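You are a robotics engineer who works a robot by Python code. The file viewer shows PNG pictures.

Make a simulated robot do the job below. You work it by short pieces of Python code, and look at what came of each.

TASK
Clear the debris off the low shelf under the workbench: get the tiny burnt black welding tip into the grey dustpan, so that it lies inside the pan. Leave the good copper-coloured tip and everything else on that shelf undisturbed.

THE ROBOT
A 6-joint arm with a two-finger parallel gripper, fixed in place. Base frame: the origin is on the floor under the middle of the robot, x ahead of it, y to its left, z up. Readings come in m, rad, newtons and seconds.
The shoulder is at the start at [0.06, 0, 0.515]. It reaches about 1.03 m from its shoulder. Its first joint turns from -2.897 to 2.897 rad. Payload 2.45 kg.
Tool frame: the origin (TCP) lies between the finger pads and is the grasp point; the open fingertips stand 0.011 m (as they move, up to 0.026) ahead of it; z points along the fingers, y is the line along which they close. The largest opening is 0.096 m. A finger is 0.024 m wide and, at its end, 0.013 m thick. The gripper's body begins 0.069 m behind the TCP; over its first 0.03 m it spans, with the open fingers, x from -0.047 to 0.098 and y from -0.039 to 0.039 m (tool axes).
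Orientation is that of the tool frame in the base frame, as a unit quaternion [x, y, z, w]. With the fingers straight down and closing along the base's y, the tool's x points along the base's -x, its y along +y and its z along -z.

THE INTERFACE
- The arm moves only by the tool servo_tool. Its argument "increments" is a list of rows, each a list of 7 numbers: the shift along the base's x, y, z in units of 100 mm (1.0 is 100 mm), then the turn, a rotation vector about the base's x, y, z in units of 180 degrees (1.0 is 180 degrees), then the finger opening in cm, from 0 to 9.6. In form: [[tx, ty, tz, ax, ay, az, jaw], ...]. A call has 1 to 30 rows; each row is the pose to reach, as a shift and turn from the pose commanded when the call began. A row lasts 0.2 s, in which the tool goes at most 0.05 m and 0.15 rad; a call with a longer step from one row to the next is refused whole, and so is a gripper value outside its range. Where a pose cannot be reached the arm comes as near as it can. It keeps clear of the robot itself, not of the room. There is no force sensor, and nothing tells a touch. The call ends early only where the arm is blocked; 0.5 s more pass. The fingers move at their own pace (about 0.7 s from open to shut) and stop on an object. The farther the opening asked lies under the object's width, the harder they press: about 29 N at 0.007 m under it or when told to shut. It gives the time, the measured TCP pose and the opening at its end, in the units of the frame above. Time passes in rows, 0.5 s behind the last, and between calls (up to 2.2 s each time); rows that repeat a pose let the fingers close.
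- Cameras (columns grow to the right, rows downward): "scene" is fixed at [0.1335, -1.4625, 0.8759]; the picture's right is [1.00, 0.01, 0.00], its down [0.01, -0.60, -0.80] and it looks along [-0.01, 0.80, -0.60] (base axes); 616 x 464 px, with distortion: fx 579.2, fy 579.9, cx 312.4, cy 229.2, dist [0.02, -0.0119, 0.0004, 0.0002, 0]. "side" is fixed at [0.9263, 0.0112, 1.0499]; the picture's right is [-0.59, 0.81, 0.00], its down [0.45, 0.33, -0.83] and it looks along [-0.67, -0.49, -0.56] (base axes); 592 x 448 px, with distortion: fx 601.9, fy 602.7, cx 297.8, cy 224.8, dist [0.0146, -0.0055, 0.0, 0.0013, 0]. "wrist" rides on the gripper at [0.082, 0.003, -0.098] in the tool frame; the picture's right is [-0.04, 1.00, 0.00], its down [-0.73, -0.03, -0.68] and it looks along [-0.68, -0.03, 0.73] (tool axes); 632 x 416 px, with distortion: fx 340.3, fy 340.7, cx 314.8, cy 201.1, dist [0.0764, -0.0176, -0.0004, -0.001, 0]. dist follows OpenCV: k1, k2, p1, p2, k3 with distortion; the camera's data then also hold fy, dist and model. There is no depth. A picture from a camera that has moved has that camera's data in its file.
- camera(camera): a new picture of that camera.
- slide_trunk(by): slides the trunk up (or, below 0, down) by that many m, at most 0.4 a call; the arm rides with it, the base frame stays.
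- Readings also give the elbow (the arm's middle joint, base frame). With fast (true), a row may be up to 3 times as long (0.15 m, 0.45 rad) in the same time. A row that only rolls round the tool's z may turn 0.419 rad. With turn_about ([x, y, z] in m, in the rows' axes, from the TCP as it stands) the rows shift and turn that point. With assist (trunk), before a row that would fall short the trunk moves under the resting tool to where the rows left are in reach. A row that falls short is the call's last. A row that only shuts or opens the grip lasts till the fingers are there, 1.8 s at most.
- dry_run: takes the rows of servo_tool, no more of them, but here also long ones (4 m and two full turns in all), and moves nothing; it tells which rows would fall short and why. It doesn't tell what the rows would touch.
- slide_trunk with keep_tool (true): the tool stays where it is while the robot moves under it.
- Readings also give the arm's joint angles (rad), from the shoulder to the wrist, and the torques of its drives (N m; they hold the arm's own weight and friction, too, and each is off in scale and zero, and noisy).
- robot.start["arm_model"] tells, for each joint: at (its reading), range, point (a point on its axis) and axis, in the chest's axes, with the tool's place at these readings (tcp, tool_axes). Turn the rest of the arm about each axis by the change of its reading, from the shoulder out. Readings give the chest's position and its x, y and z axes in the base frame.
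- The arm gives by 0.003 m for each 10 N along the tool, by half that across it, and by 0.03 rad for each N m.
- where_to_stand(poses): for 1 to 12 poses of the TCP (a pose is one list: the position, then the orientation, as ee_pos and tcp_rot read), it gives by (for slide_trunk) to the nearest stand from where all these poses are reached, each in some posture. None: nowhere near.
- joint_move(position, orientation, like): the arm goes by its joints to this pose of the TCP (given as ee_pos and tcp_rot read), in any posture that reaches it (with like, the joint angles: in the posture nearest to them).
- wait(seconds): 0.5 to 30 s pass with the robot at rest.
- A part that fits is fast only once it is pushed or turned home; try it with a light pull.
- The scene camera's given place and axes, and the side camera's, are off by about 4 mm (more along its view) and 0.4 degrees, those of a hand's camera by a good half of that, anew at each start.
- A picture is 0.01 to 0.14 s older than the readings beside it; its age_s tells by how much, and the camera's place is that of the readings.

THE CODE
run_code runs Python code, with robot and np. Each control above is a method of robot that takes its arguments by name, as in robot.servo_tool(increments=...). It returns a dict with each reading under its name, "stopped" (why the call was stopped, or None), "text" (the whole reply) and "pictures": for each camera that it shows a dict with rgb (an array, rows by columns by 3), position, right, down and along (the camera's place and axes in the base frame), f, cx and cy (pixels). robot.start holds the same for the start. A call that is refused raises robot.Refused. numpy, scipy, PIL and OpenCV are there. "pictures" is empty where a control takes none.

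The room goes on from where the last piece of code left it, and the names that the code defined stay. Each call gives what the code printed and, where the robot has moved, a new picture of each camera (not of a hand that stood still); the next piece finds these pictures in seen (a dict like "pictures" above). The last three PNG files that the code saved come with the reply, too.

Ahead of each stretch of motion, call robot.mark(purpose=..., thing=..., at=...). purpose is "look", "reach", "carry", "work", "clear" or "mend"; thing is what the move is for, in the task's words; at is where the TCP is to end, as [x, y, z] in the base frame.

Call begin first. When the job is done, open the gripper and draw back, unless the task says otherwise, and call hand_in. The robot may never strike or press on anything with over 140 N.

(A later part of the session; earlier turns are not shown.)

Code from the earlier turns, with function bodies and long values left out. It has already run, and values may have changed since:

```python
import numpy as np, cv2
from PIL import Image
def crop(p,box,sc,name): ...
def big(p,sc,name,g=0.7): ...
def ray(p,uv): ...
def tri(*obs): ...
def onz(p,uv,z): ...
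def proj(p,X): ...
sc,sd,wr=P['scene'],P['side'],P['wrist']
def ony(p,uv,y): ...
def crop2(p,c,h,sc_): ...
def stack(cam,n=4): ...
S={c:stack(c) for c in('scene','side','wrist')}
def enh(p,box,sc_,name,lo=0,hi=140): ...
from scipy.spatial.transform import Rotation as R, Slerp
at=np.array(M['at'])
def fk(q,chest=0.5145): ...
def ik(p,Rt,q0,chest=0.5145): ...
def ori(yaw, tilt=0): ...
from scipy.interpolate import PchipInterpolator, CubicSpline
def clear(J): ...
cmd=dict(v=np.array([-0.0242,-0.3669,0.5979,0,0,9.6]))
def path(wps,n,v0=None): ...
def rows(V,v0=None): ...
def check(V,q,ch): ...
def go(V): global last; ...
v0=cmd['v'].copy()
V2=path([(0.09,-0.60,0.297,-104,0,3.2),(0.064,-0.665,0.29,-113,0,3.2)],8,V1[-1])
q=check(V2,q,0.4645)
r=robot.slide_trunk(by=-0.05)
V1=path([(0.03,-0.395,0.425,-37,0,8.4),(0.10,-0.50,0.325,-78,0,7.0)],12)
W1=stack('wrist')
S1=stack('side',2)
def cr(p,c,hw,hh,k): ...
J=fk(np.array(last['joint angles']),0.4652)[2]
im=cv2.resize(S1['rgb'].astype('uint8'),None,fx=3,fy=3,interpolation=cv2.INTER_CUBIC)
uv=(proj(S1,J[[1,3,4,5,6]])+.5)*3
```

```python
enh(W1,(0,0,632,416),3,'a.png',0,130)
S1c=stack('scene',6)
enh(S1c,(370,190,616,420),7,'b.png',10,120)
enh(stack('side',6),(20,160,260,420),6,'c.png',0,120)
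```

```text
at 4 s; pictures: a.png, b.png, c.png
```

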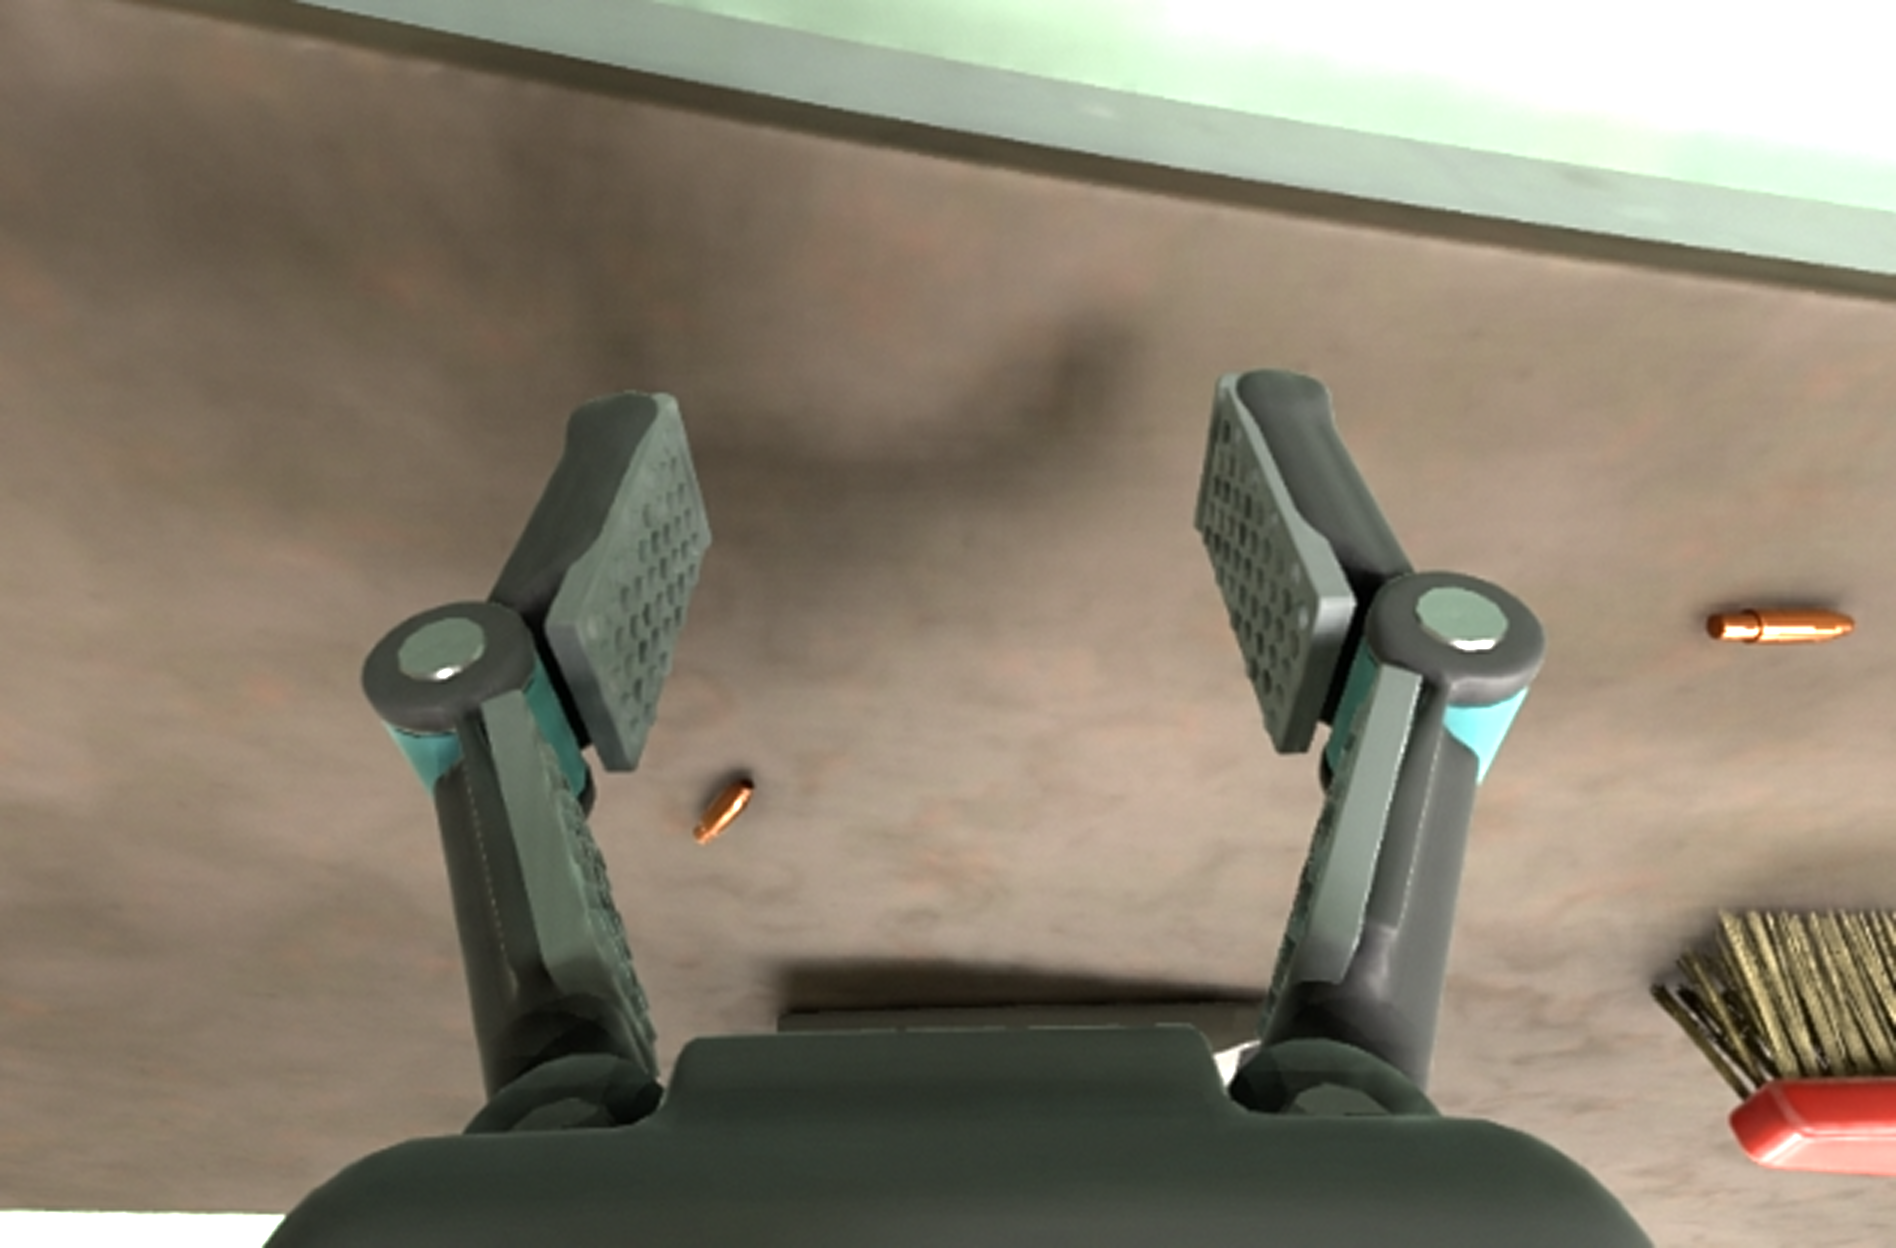

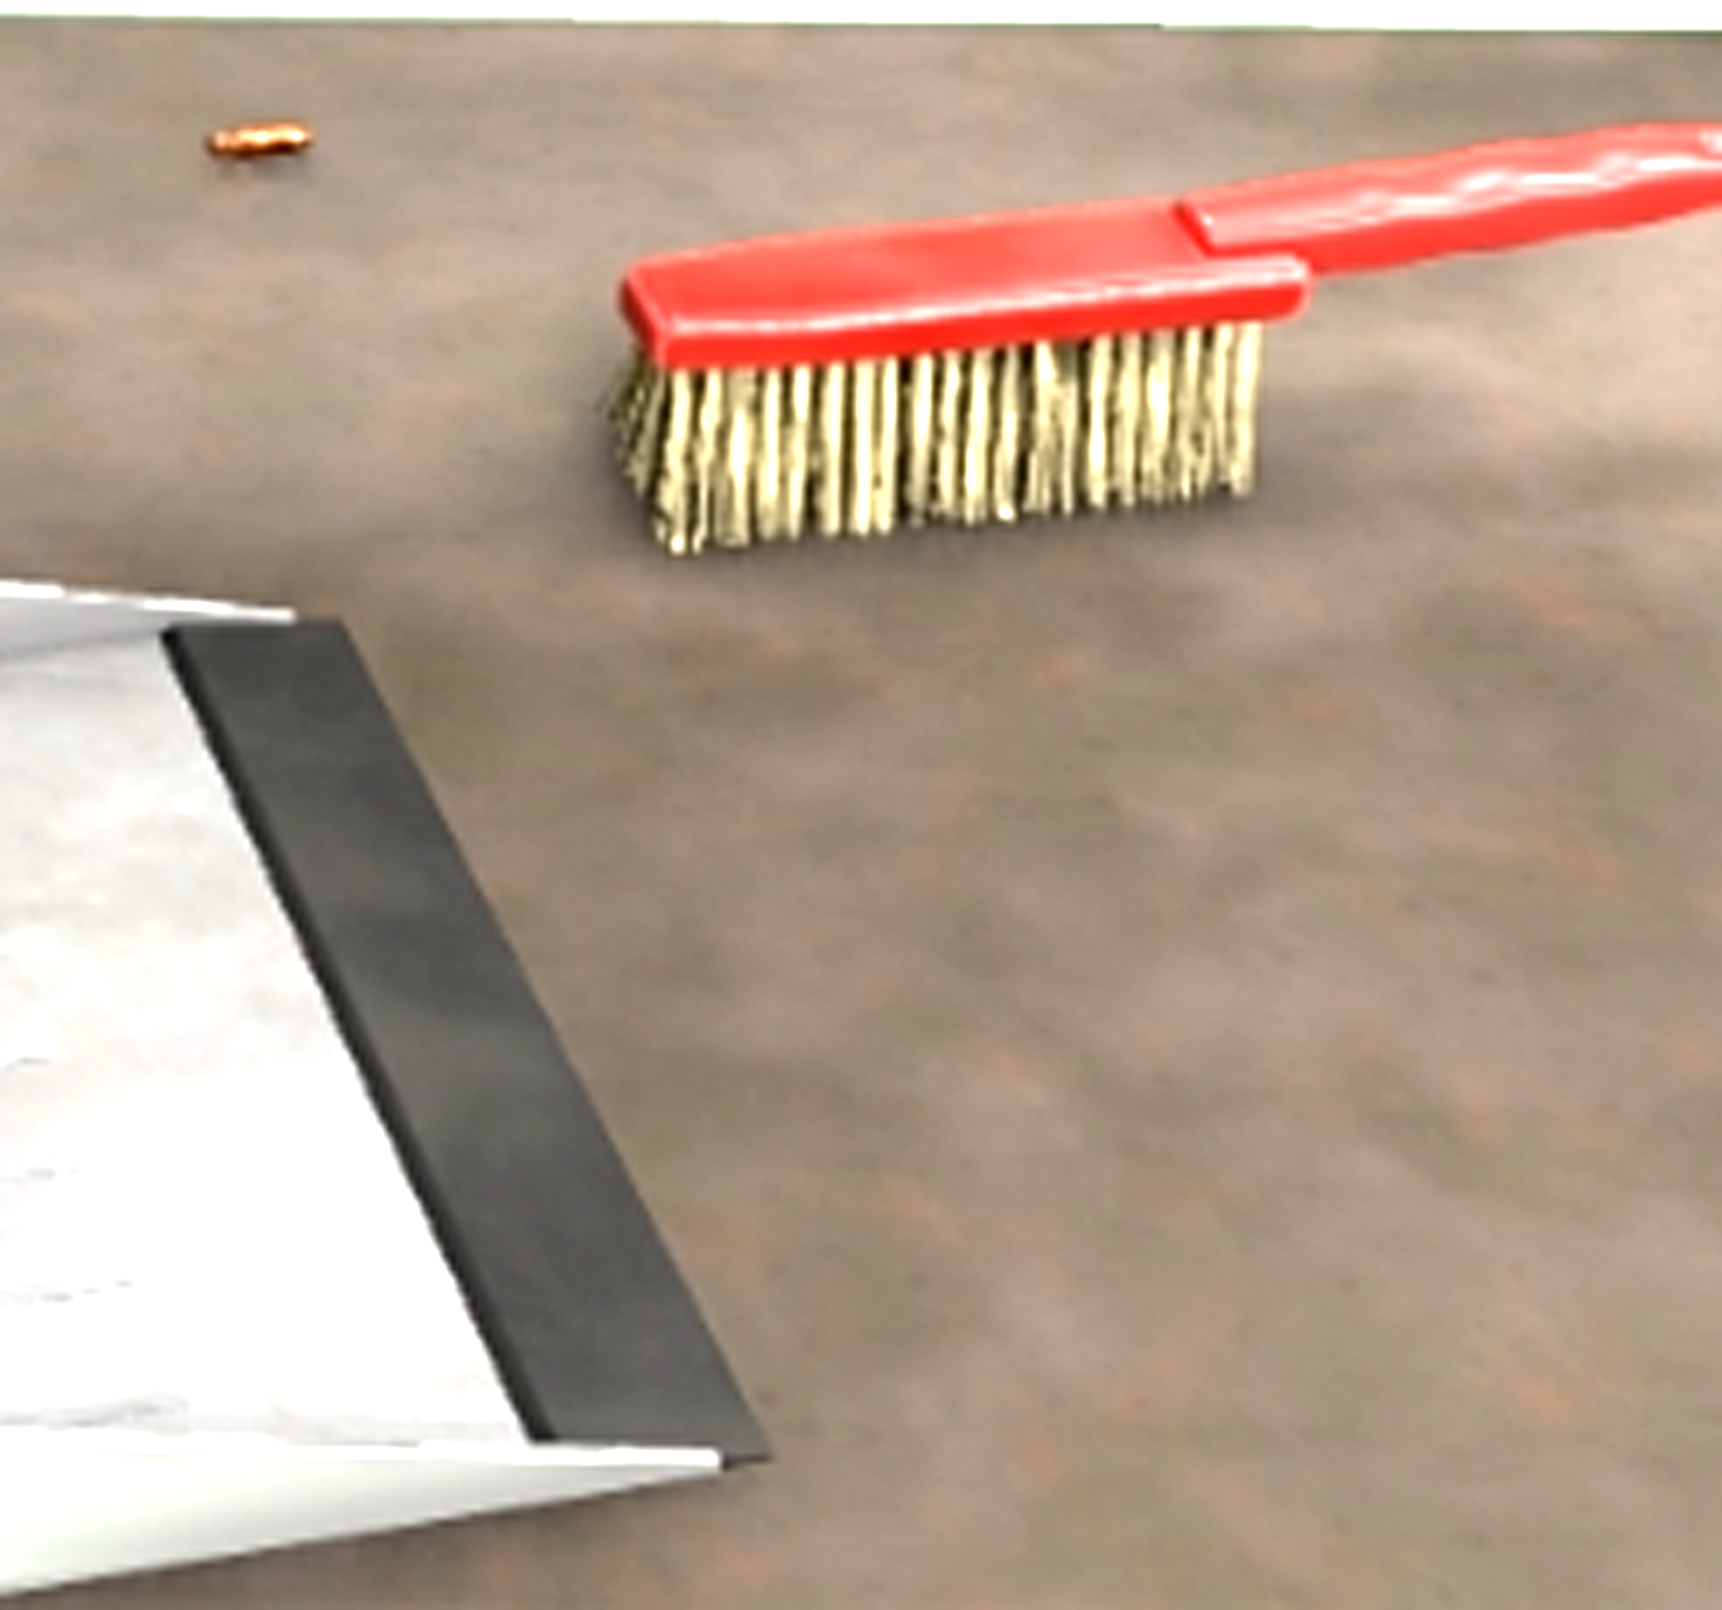

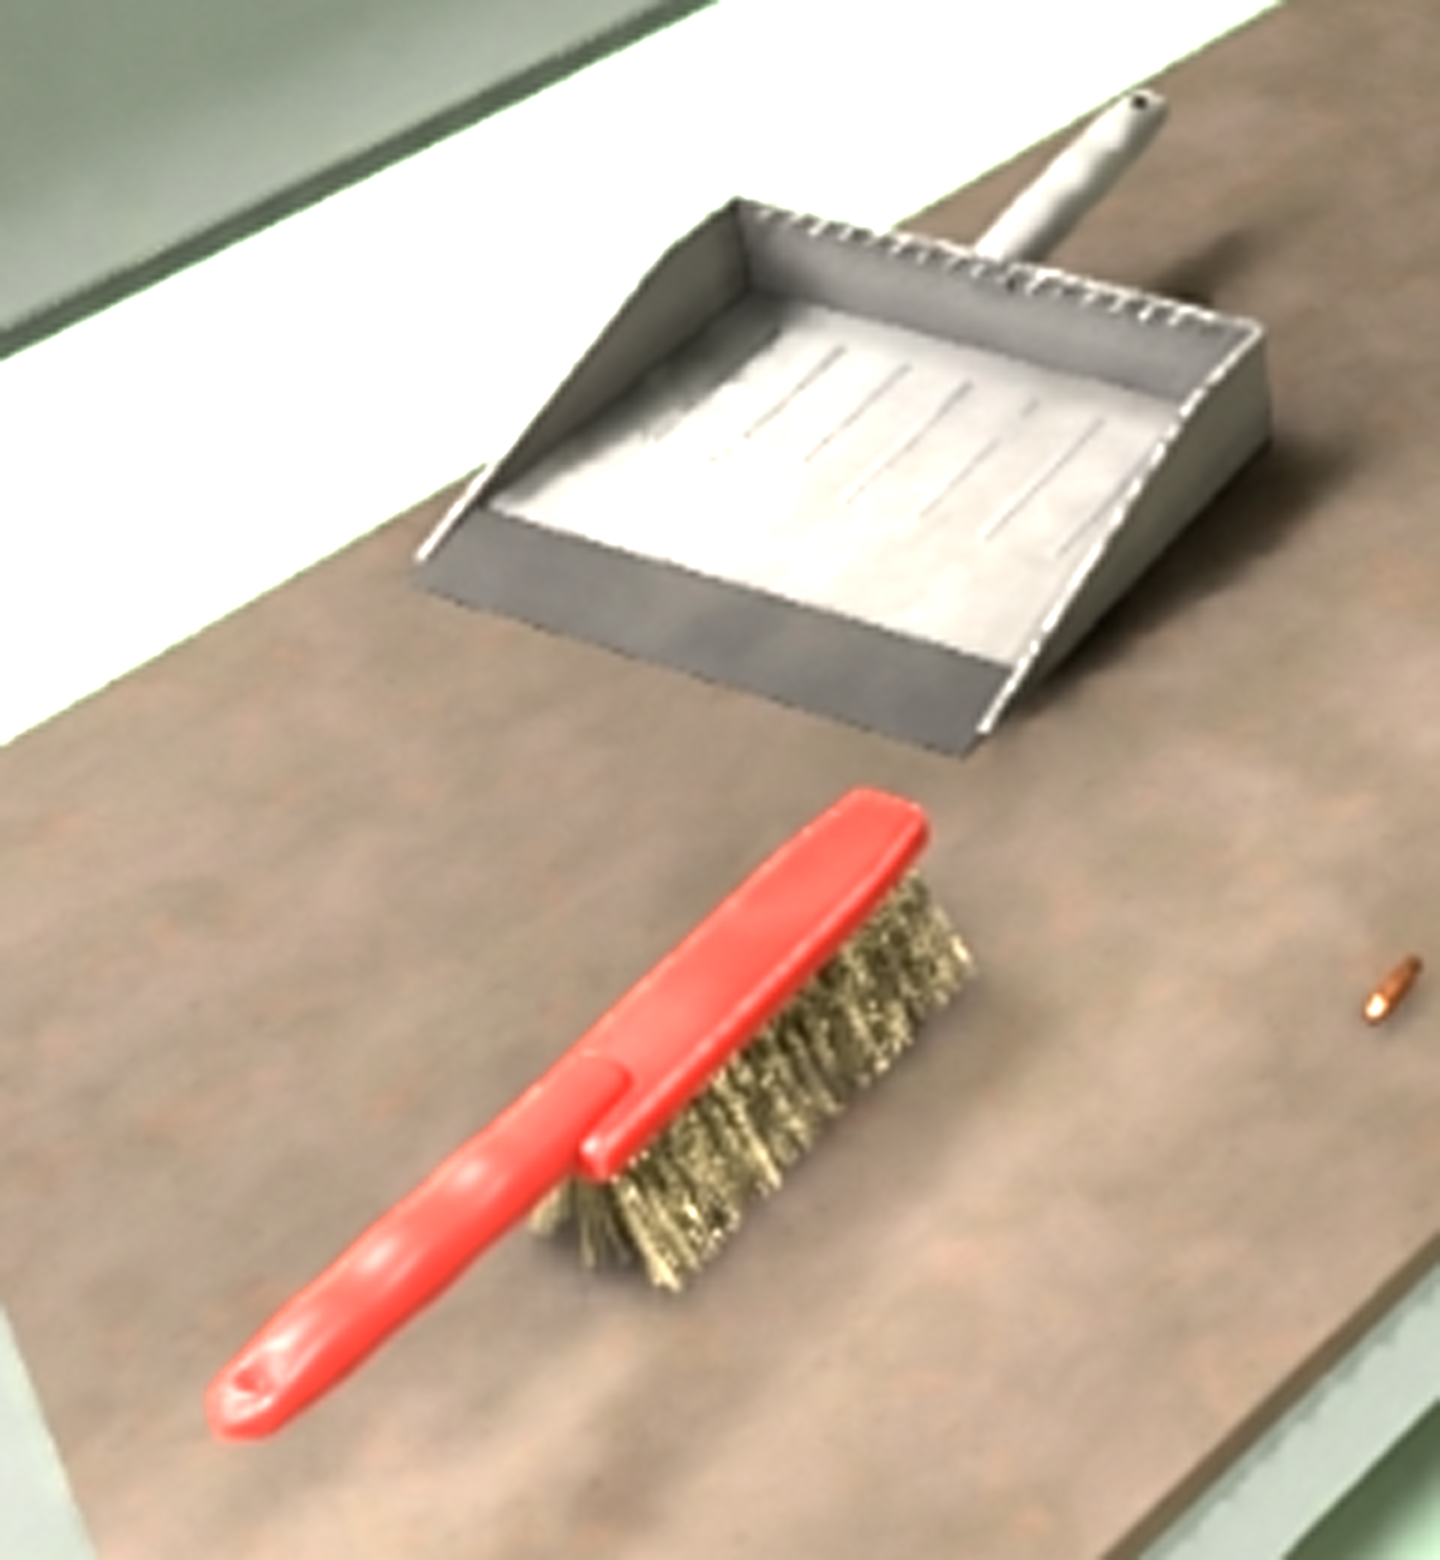

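```python
e1=onz(W1,(233.2,278.6),.2475);e2=onz(W1,(248.7,260.9),.2475);print(e1,e2,np.degrees(np.arctan2(*(e2-e1)[[1,0]])),np.linalg.norm(e2-e1))
V2=path([(0.093,-0.565,0.294,-98,0,4.6),(0.078,-0.625,0.287,-108,0,3.3),(0.0665,-0.665,0.287,-111,0,2.8)],9)
q=check(V2,last['joint angles'],0.4652)
robot.mark(purpose="reach",thing="burnt black welding tip",at=[0.0665,-0.665,0.287])
go(V2)
W2=stack('wrist')
Image.fromarray(cr(W2,(315,150),100,75,7)).save('a.png')
```

```text
[ 0.0589 -0.6815  0.2475] [ 0.0713 -0.654   0.2475] 65.72895376865029 0.030166372005927367
[  0.1    -0.509   0.318 -81.844   0.      6.55 ] [ 1.49  0.5   0.    1.95  0.    0.69 -0.07] 0.0 clr 0.094
[  0.099  -0.523   0.31  -86.691   0.      5.978] [1.5  0.54 0.   1.91 0.   0.69 0.01] 0.0 clr 0.089
[  0.097  -0.541   0.301 -91.955   0.      5.346] [1.5  0.58 0.   1.85 0.   0.7  0.1 ] 0.0 clr 0.083
[  0.094  -0.561   0.295 -97.113   0.      4.711] [1.51 0.63 0.   1.79 0.   0.72 0.18] 0.0 clr 0.076
[   0.089   -0.584    0.291 -101.966    0.       4.103] [1.52 0.68 0.   1.71 0.   0.76 0.26] 0.0 clr 0.07
[   0.082   -0.61     0.288 -106.112    0.       3.569] [1.54 0.73 0.   1.61 0.   0.8  0.32] 0.0 clr 0.064
[   0.076   -0.632    0.287 -108.697    0.       3.192] [1.55 0.77 0.   1.53 0.   0.84 0.35] 0.0 clr 0.062
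[   0.071   -0.651    0.287 -110.247    0.       2.944] [1.56 0.81 0.   1.45 0.   0.88 0.37] 0.0 clr 0.063
[   0.066   -0.665    0.287 -111.       0.       2.8  ] [1.56 0.84 0.   1.39 0.   0.91 0.37] 0.0 clr 0.066
clock: 6.4
ee_pos: [0.0675, -0.6643, 0.2856]
tcp_rot: [0.824, 0.567, 0.001, -0.001]
opening: 0.0279
joint angles: [1.56, 0.843, 0.0, 1.388, 0.002, 0.913, 0.375]
joint torques: [0.96, -28.35, 0.93, -8.86, -0.03, 0.02, -0.06]
elbow: [0.0645, -0.335, 0.7108]
joints allow a turn about the tool's z of: [2.618, -3.316]
trunk travel left (down, up): [0.0, 0.15]
chest position: [0.0009, -0.001, 0.4652]
chest axes: [[1.0, 0.0, 0.0], [0.0, 1.0, 0.0003], [0.0, -0.0003, 1.0]]
at 6 s; pictures: scene, wrist, side, a.png
```

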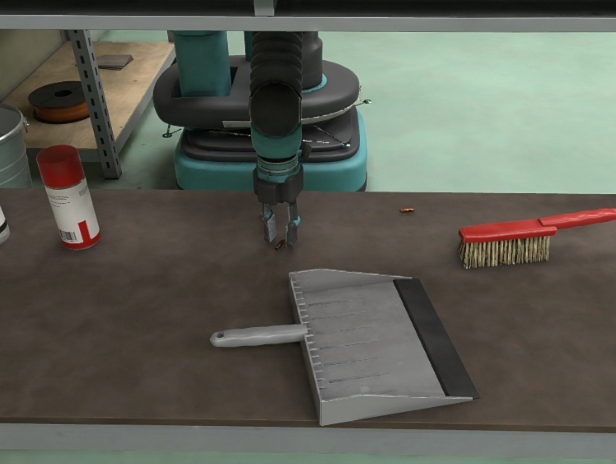

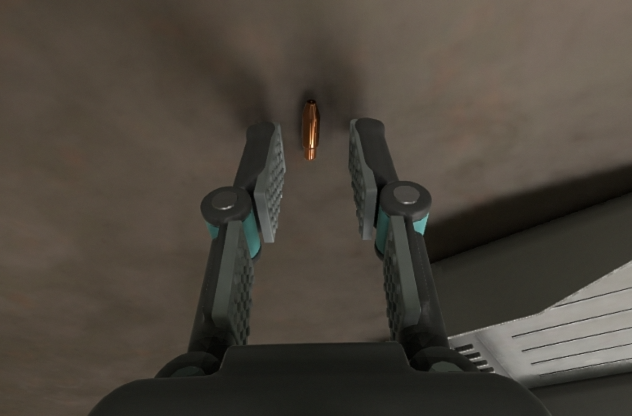

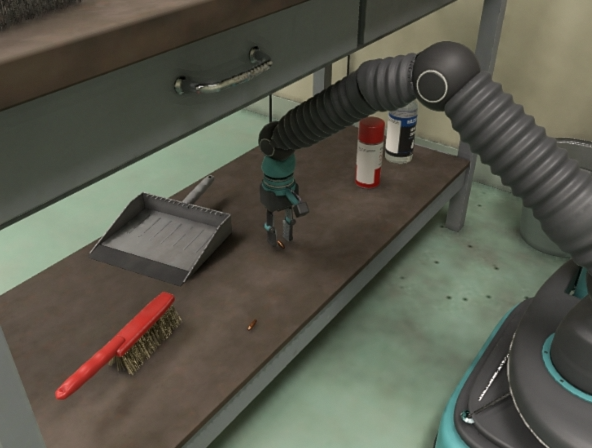

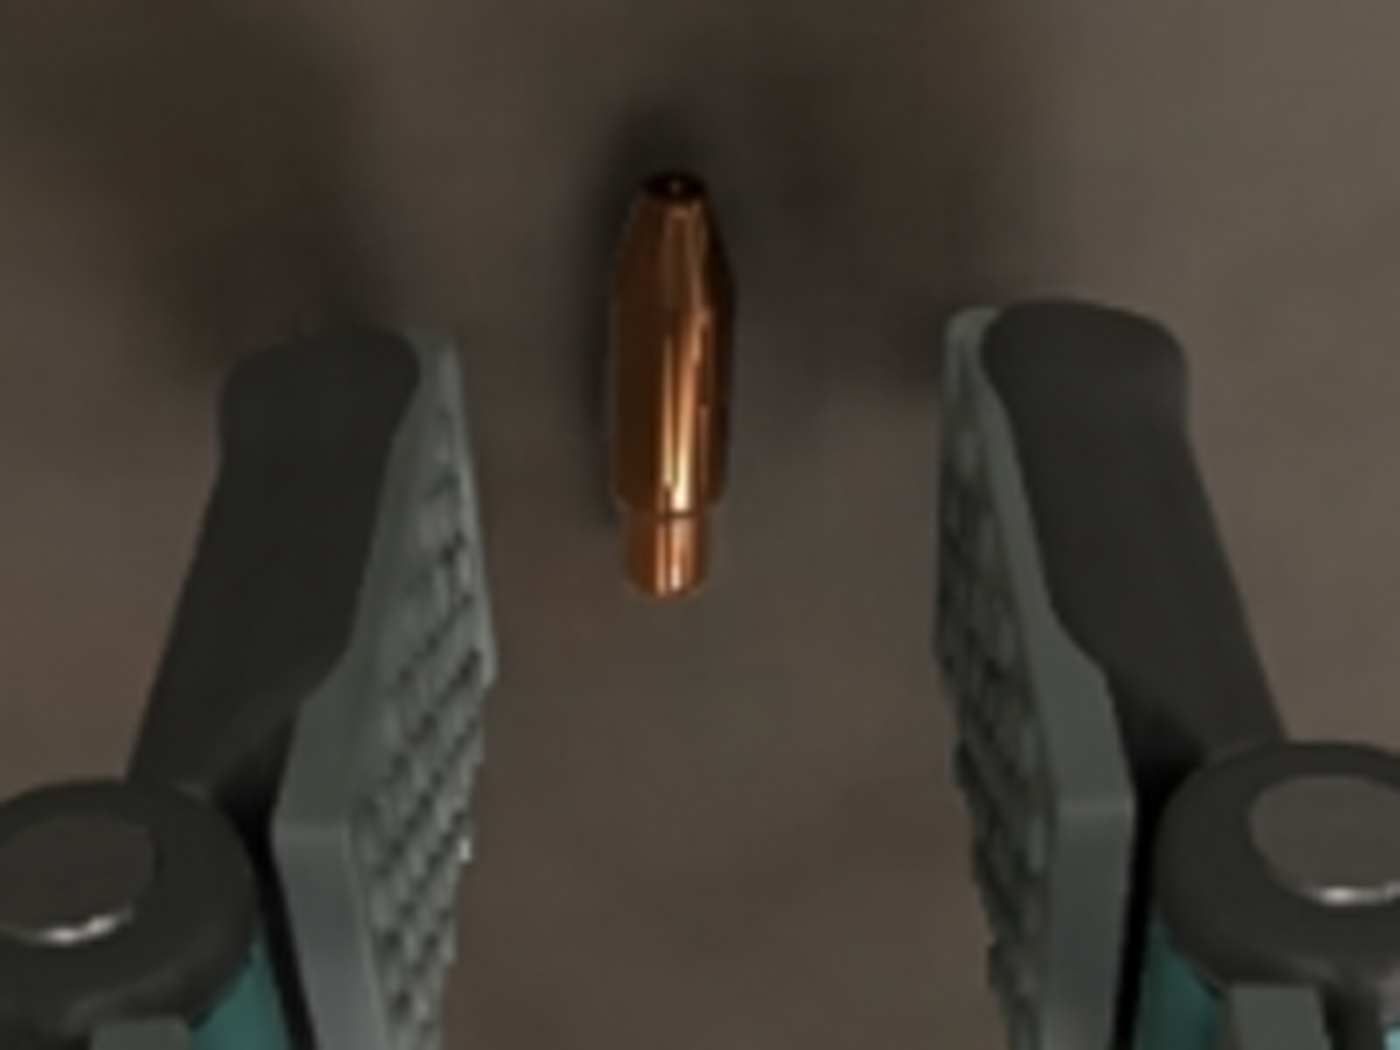

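```python
def ortho(p,z=0.245,res=0.001):
    xs=np.arange(-0.62,0.80,res);ys=np.arange(-0.45,-1.06,-res)
    X,Y=np.meshgrid(xs,ys);Pp=np.stack([X,Y,np.full_like(X,z)],-1)-p['position']
    a,b,c=Pp@p['right'],Pp@p['down'],Pp@p['along']
    x,y=a/c,b/c;r2=x*x+y*y;k1,k2,p1,p2,_=p['dist']
    f=1+k1*r2+k2*r2*r2
    u=p['f']*(x*f+2*p1*x*y+p2*(r2+2*x*x))+p['cx'];v=p['fy']*(y*f+p1*(r2+2*y*y)+2*p2*x*y)+p['cy']
    bad=(c<0.01)|(r2>1.6);u[bad]=-9;v[bad]=-9
    o=cv2.remap(p['rgb'].astype('float32'),u.astype('float32'),v.astype('float32'),cv2.INTER_CUBIC)
    return np.clip(o/135*255,0,255).astype('uint8')
Image.fromarray(np.vstack([ortho(S['scene']),ortho(S['side'])])).save('a.png')
Image.fromarray(np.vstack([ortho(S['wrist']),ortho(W1),ortho(W2)])).save('b.png')
def col(p,c,hw,hh):
    a=p['rgb'][c[1]-hh:c[1]+hh,c[0]-hw:c[0]+hw].reshape(-1,3).astype(float)
    m=a[:,0]>1.7*a[:,2];b=a[m];b=b[np.argsort(b[:,0])]
    return len(b),[x.mean(0).round().tolist() for x in np.array_split(b,5)],np.median(a[~m],0).round()
for n,p,c,hw,hh in[('A sc',S['scene'],(280,244),9,9),('B sc',S['scene'],(406,210),11,9),('A sd',S['side'],(280,244),9,9),('B sd',S['side'],(252,324),9,9),('A w0',S['wrist'],(85,69),18,10),('B w0',S['wrist'],(218,201),9,10),('A w1',W1,(242,269),14,14),('B w1',W1,(593,209),30,10),('A w2',W2,(311,130),14,36)]:
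    print(n,col(p,c,hw,hh))
```

```text
A sc (45, [[39.0, 24.0, 14.0], [48.0, 30.0, 18.0], [57.0, 40.0, 28.0], [65.0, 43.0, 29.0], [88.0, 61.0, 45.0]], array([85., 76., 68.]))
B sc (58, [[50.0, 28.0, 14.0], [67.0, 41.0, 24.0], [97.0, 67.0, 47.0], [118.0, 81.0, 58.0], [156.0, 111.0, 83.0]], array([86., 77., 68.]))
A sd (29, [[61.0, 45.0, 31.0], [68.0, 50.0, 34.0], [73.0, 53.0, 36.0], [87.0, 65.0, 48.0], [109.0, 83.0, 61.0]], array([84., 72., 62.]))
B sd (59, [[63.0, 42.0, 28.0], [70.0, 47.0, 30.0], [84.0, 57.0, 39.0], [95.0, 66.0, 45.0], [116.0, 80.0, 56.0]], array([84., 72., 60.]))
A w0 (160, [[34.0, 18.0, 8.0], [42.0, 24.0, 11.0], [67.0, 41.0, 22.0], [95.0, 65.0, 44.0], [133.0, 96.0, 70.0]], array([81., 72., 63.]))
B w0 (68, [[54.0, 35.0, 22.0], [69.0, 45.0, 27.0], [82.0, 57.0, 39.0], [108.0, 73.0, 48.0], [147.0, 106.0, 77.0]], array([77., 68., 57.]))
A w1 (212, [[38.0, 22.0, 13.0], [56.0, 33.0, 17.0], [68.0, 43.0, 24.0], [92.0, 62.0, 40.0], [137.0, 98.0, 71.0]], array([76., 68., 59.]))
B w1 (475, [[48.0, 28.0, 17.0], [67.0, 38.0, 20.0], [88.0, 53.0, 30.0], [108.0, 67.0, 40.0], [158.0, 108.0, 76.0]], array([87., 75., 63.]))
A w2 (872, [[35.0, 20.0, 11.0], [50.0, 29.0, 14.0], [63.0, 37.0, 20.0], [83.0, 50.0, 28.0], [141.0, 95.0, 63.0]], array([55., 48., 41.]))
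at 6 s; pictures: a.png, b.png
```

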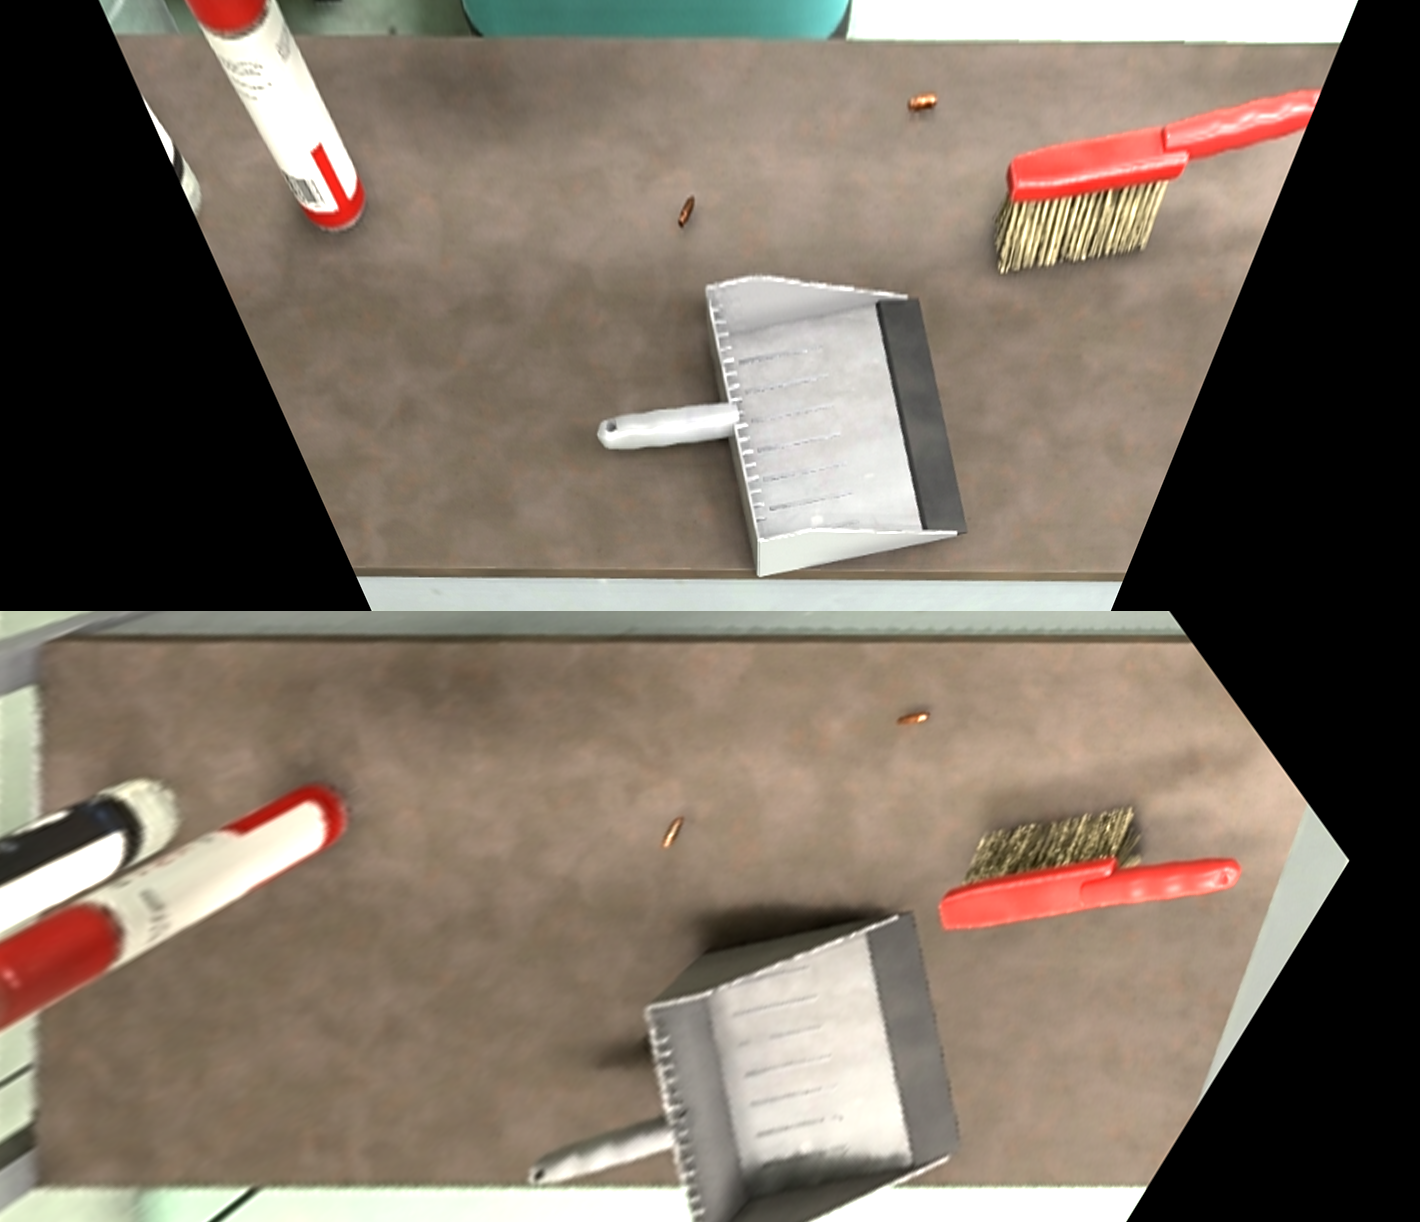

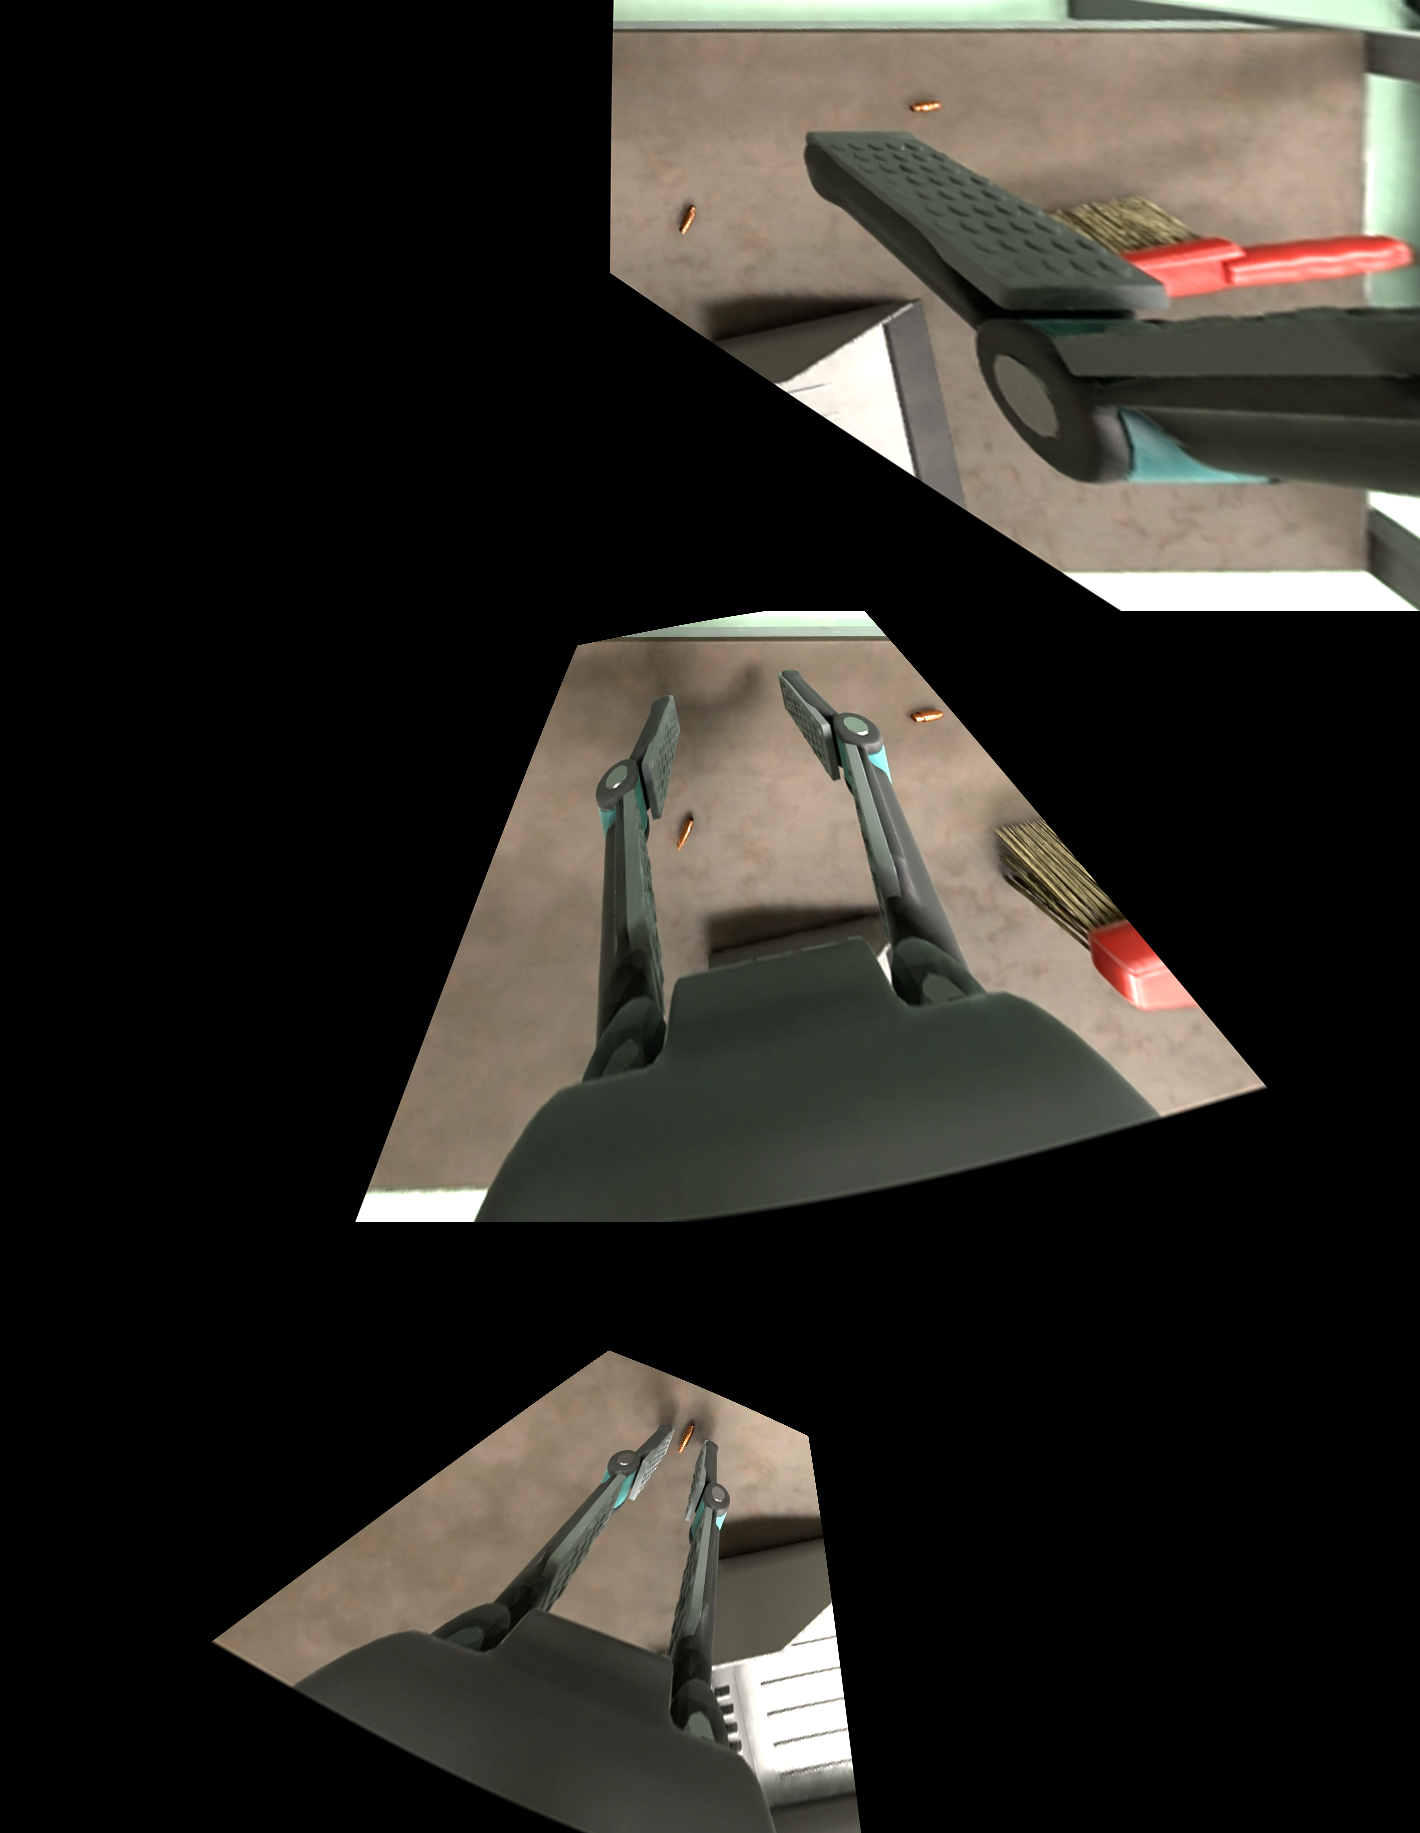

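```python
def c2(x,y): return (215+x/7-.5,75+y/7-.5)
nose2=c2(674,187);
print('nose',tri((W2,nose2),(W1,(248.7,260.9)),(S['wrist'],(98.3,73.0))))
print('nose 2v',tri((W2,nose2),(S['wrist'],(98.3,73.0))),tri((W2,nose2),(W1,(248.7,260.9))))
print('thread',tri((W2,c2(667,570)),(W1,(233.2,278.6)),(S['wrist'],(73.3,65.5))))
tc=np.array(last['ee_pos']);Rt=R.from_quat(last['tcp_rot']).as_matrix()
def tool(X): return (Rt.T@(np.array(X)-tc)).round(4)
def ontool(p,uv,ax,val):
    o,d=ray(p,uv);o=Rt.T@(o-tc);d=Rt.T@d;return (o+d*(val-o[ax])/d[ax]).round(4)
for z in(0.246,0.248,0.25):
    print(z,'nose',tool(onz(W2,nose2,z)),'thread',tool(onz(W2,c2(667,570),z)),'edges',tool(onz(W2,c2(608,400),z)),tool(onz(W2,c2(731,400),z)))
for n,uv,y in[('L near',c2(455,338),-.014),('L far',c2(497,665),-.014),('R near',c2(950,315),.014),('R far',c2(935,645),.014)]:
    print(n,ontool(W2,uv,1,y),ontool(W2,uv,2,0.026))
print(tool(W2['position']))
# shelf height from its texture
def ortho2(p,z,box,res=0.0005):
    xs=np.arange(box[0],box[1],res);ys=np.arange(box[2],box[3],res);X,Y=np.meshgrid(xs,ys)
    uv=proj(p,np.c_[X.ravel(),Y.ravel(),np.full(X.size,z)]).reshape(*X.shape,2).astype('float32')
    o=cv2.remap(p['rgb'].astype('float32'),uv[...,0],uv[...,1],cv2.INTER_CUBIC)
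    g=(o[...,0]-o[...,2])/(o.sum(-1)+1)
    return cv2.GaussianBlur(g,(0,0),3)-cv2.GaussianBlur(g,(0,0),16)
for z in np.arange(0.238,0.253,0.001):
    bx=(-0.09,-0.01,-0.70,-0.65)
    a=ortho2(W1,z,bx);b=ortho2(W2,z,bx)
    bx2=(0.10,0.16,-0.68,-0.60)
    c=ortho2(W1,z,bx2);d=ortho2(S['wrist'],z,bx2)
    print(round(z,3),np.corrcoef(a.ravel(),b.ravel())[0,1].round(3),np.corrcoef(c.ravel(),d.ravel())[0,1].round(3))
S2=stack('side',3);C2=stack('scene',3)
Image.fromarray(np.hstack([cr(S2,(280,232),32,32,12),cr(C2,(280,232),32,32,12)])).save('a.png')
```

```text
nose (array([ 0.0716, -0.6522,  0.248 ]), [np.float64(0.0016), np.float64(0.0007), np.float64(0.001)])
nose 2v (array([ 0.0719, -0.653 ,  0.2458]), [np.float64(0.0011), np.float64(0.0011)]) (array([ 0.0724, -0.65  ,  0.2502]), [np.float64(0.0008), np.float64(0.0008)])
thread (array([ 0.0603, -0.6764,  0.2502]), [np.float64(0.0018), np.float64(0.001), np.float64(0.0009)])
0.246 nose [0.0134 0.     0.0396] thread [-0.0148 -0.0018  0.0396] edges [-0.0013 -0.005   0.0396] [-0.0016  0.0031  0.0396]
0.248 nose [0.0144 0.0001 0.0376] thread [-0.0134 -0.0017  0.0376] edges [-0.0001 -0.0049  0.0376] [-0.0004  0.003   0.0376]
0.25 nose [0.0154 0.0002 0.0356] thread [-0.0121 -0.0016  0.0356] edges [ 0.0012 -0.0048  0.0356] [0.0009 0.0031 0.0356]
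L near [ 0.0058 -0.014   0.0357] [ 0.0114 -0.0127  0.026 ]
L far [-0.0199 -0.014   0.036 ] [-0.0123 -0.0126  0.026 ]
R near [0.0234 0.014  0.0054] [0.0117 0.0159 0.026 ]
R far [0.0023 0.014  0.0074] [-0.0119  0.0157  0.026 ]
[ 0.0816  0.0044 -0.0973]
0.238 0.07 0.697
0.239 0.088 0.764
0.24 0.1 0.821
0.241 0.111 0.865
0.242 0.121 0.893
0.243 0.128 0.902
0.244 0.122 0.894
0.245 0.108 0.867
0.246 0.091 0.822
0.247 0.082 0.767
0.248 0.081 0.709
0.249 0.085 0.645
0.25 0.089 0.573
0.251 0.089 0.495
0.252 0.082 0.412
0.253 0.064 0.324
at 6 s; pictures: a.png
```

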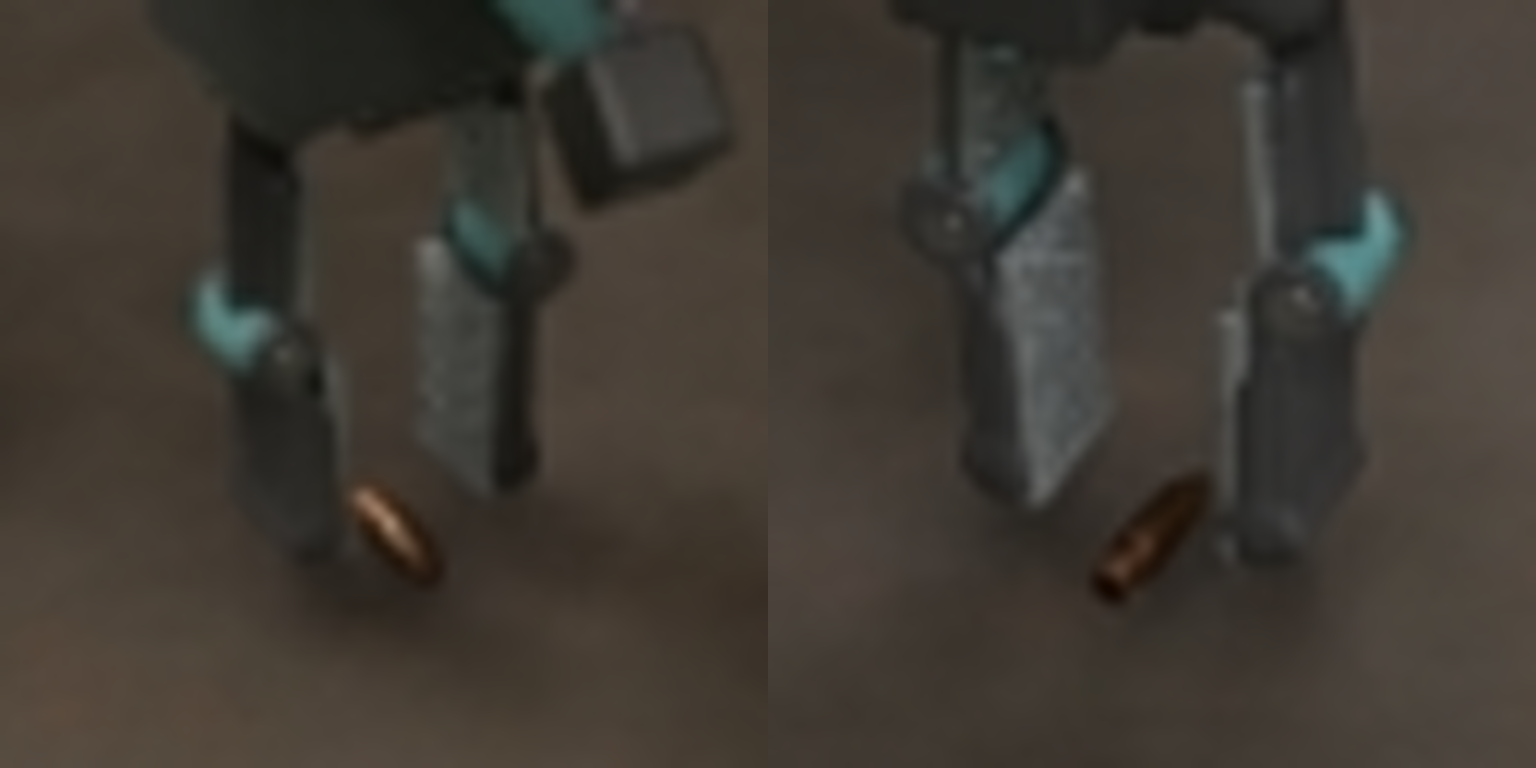

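```python
g=cmd['v'].copy();g[:3]+=[-0.0023,0.0009,-0.0138];g[3]=-114.5;g[5]=2.0
V3=path([g],3);gc=g.copy();gc[5]=0
V3=np.vstack([V3,g,gc])
robot.mark(purpose="reach",thing="burnt black welding tip",at=[float(x) for x in g[:3]])
go(V3)
W3=stack('wrist',2);S3=stack('side',2);C3=stack('scene',2)
Image.fromarray(np.hstack([cr(W3,(315,150),64,64,6),cr(S3,(280,232),32,32,12),cr(C3,(280,232),32,32,12)])).save('a.png')
```

```text
clock: 8.1
ee_pos: [0.0647, -0.6638, 0.2724]
tcp_rot: [0.842, 0.54, 0.001, -0.001]
opening: 0.008
joint angles: [1.564, 0.86, 0.0, 1.393, 0.002, 0.892, 0.436]
joint torques: [1.15, -28.34, 0.98, -8.91, 0.06, 0.03, -0.05]
elbow: [0.0635, -0.3428, 0.7024]
joints allow a turn about the tool's z of: [2.443, -3.316]
trunk travel left (down, up): [0.0, 0.15]
chest position: [0.0009, -0.001, 0.4652]
chest axes: [[1.0, 0.0, 0.0], [0.0, 1.0, 0.0003], [0.0, -0.0003, 1.0]]
at 8 s; pictures: scene, wrist, side
```

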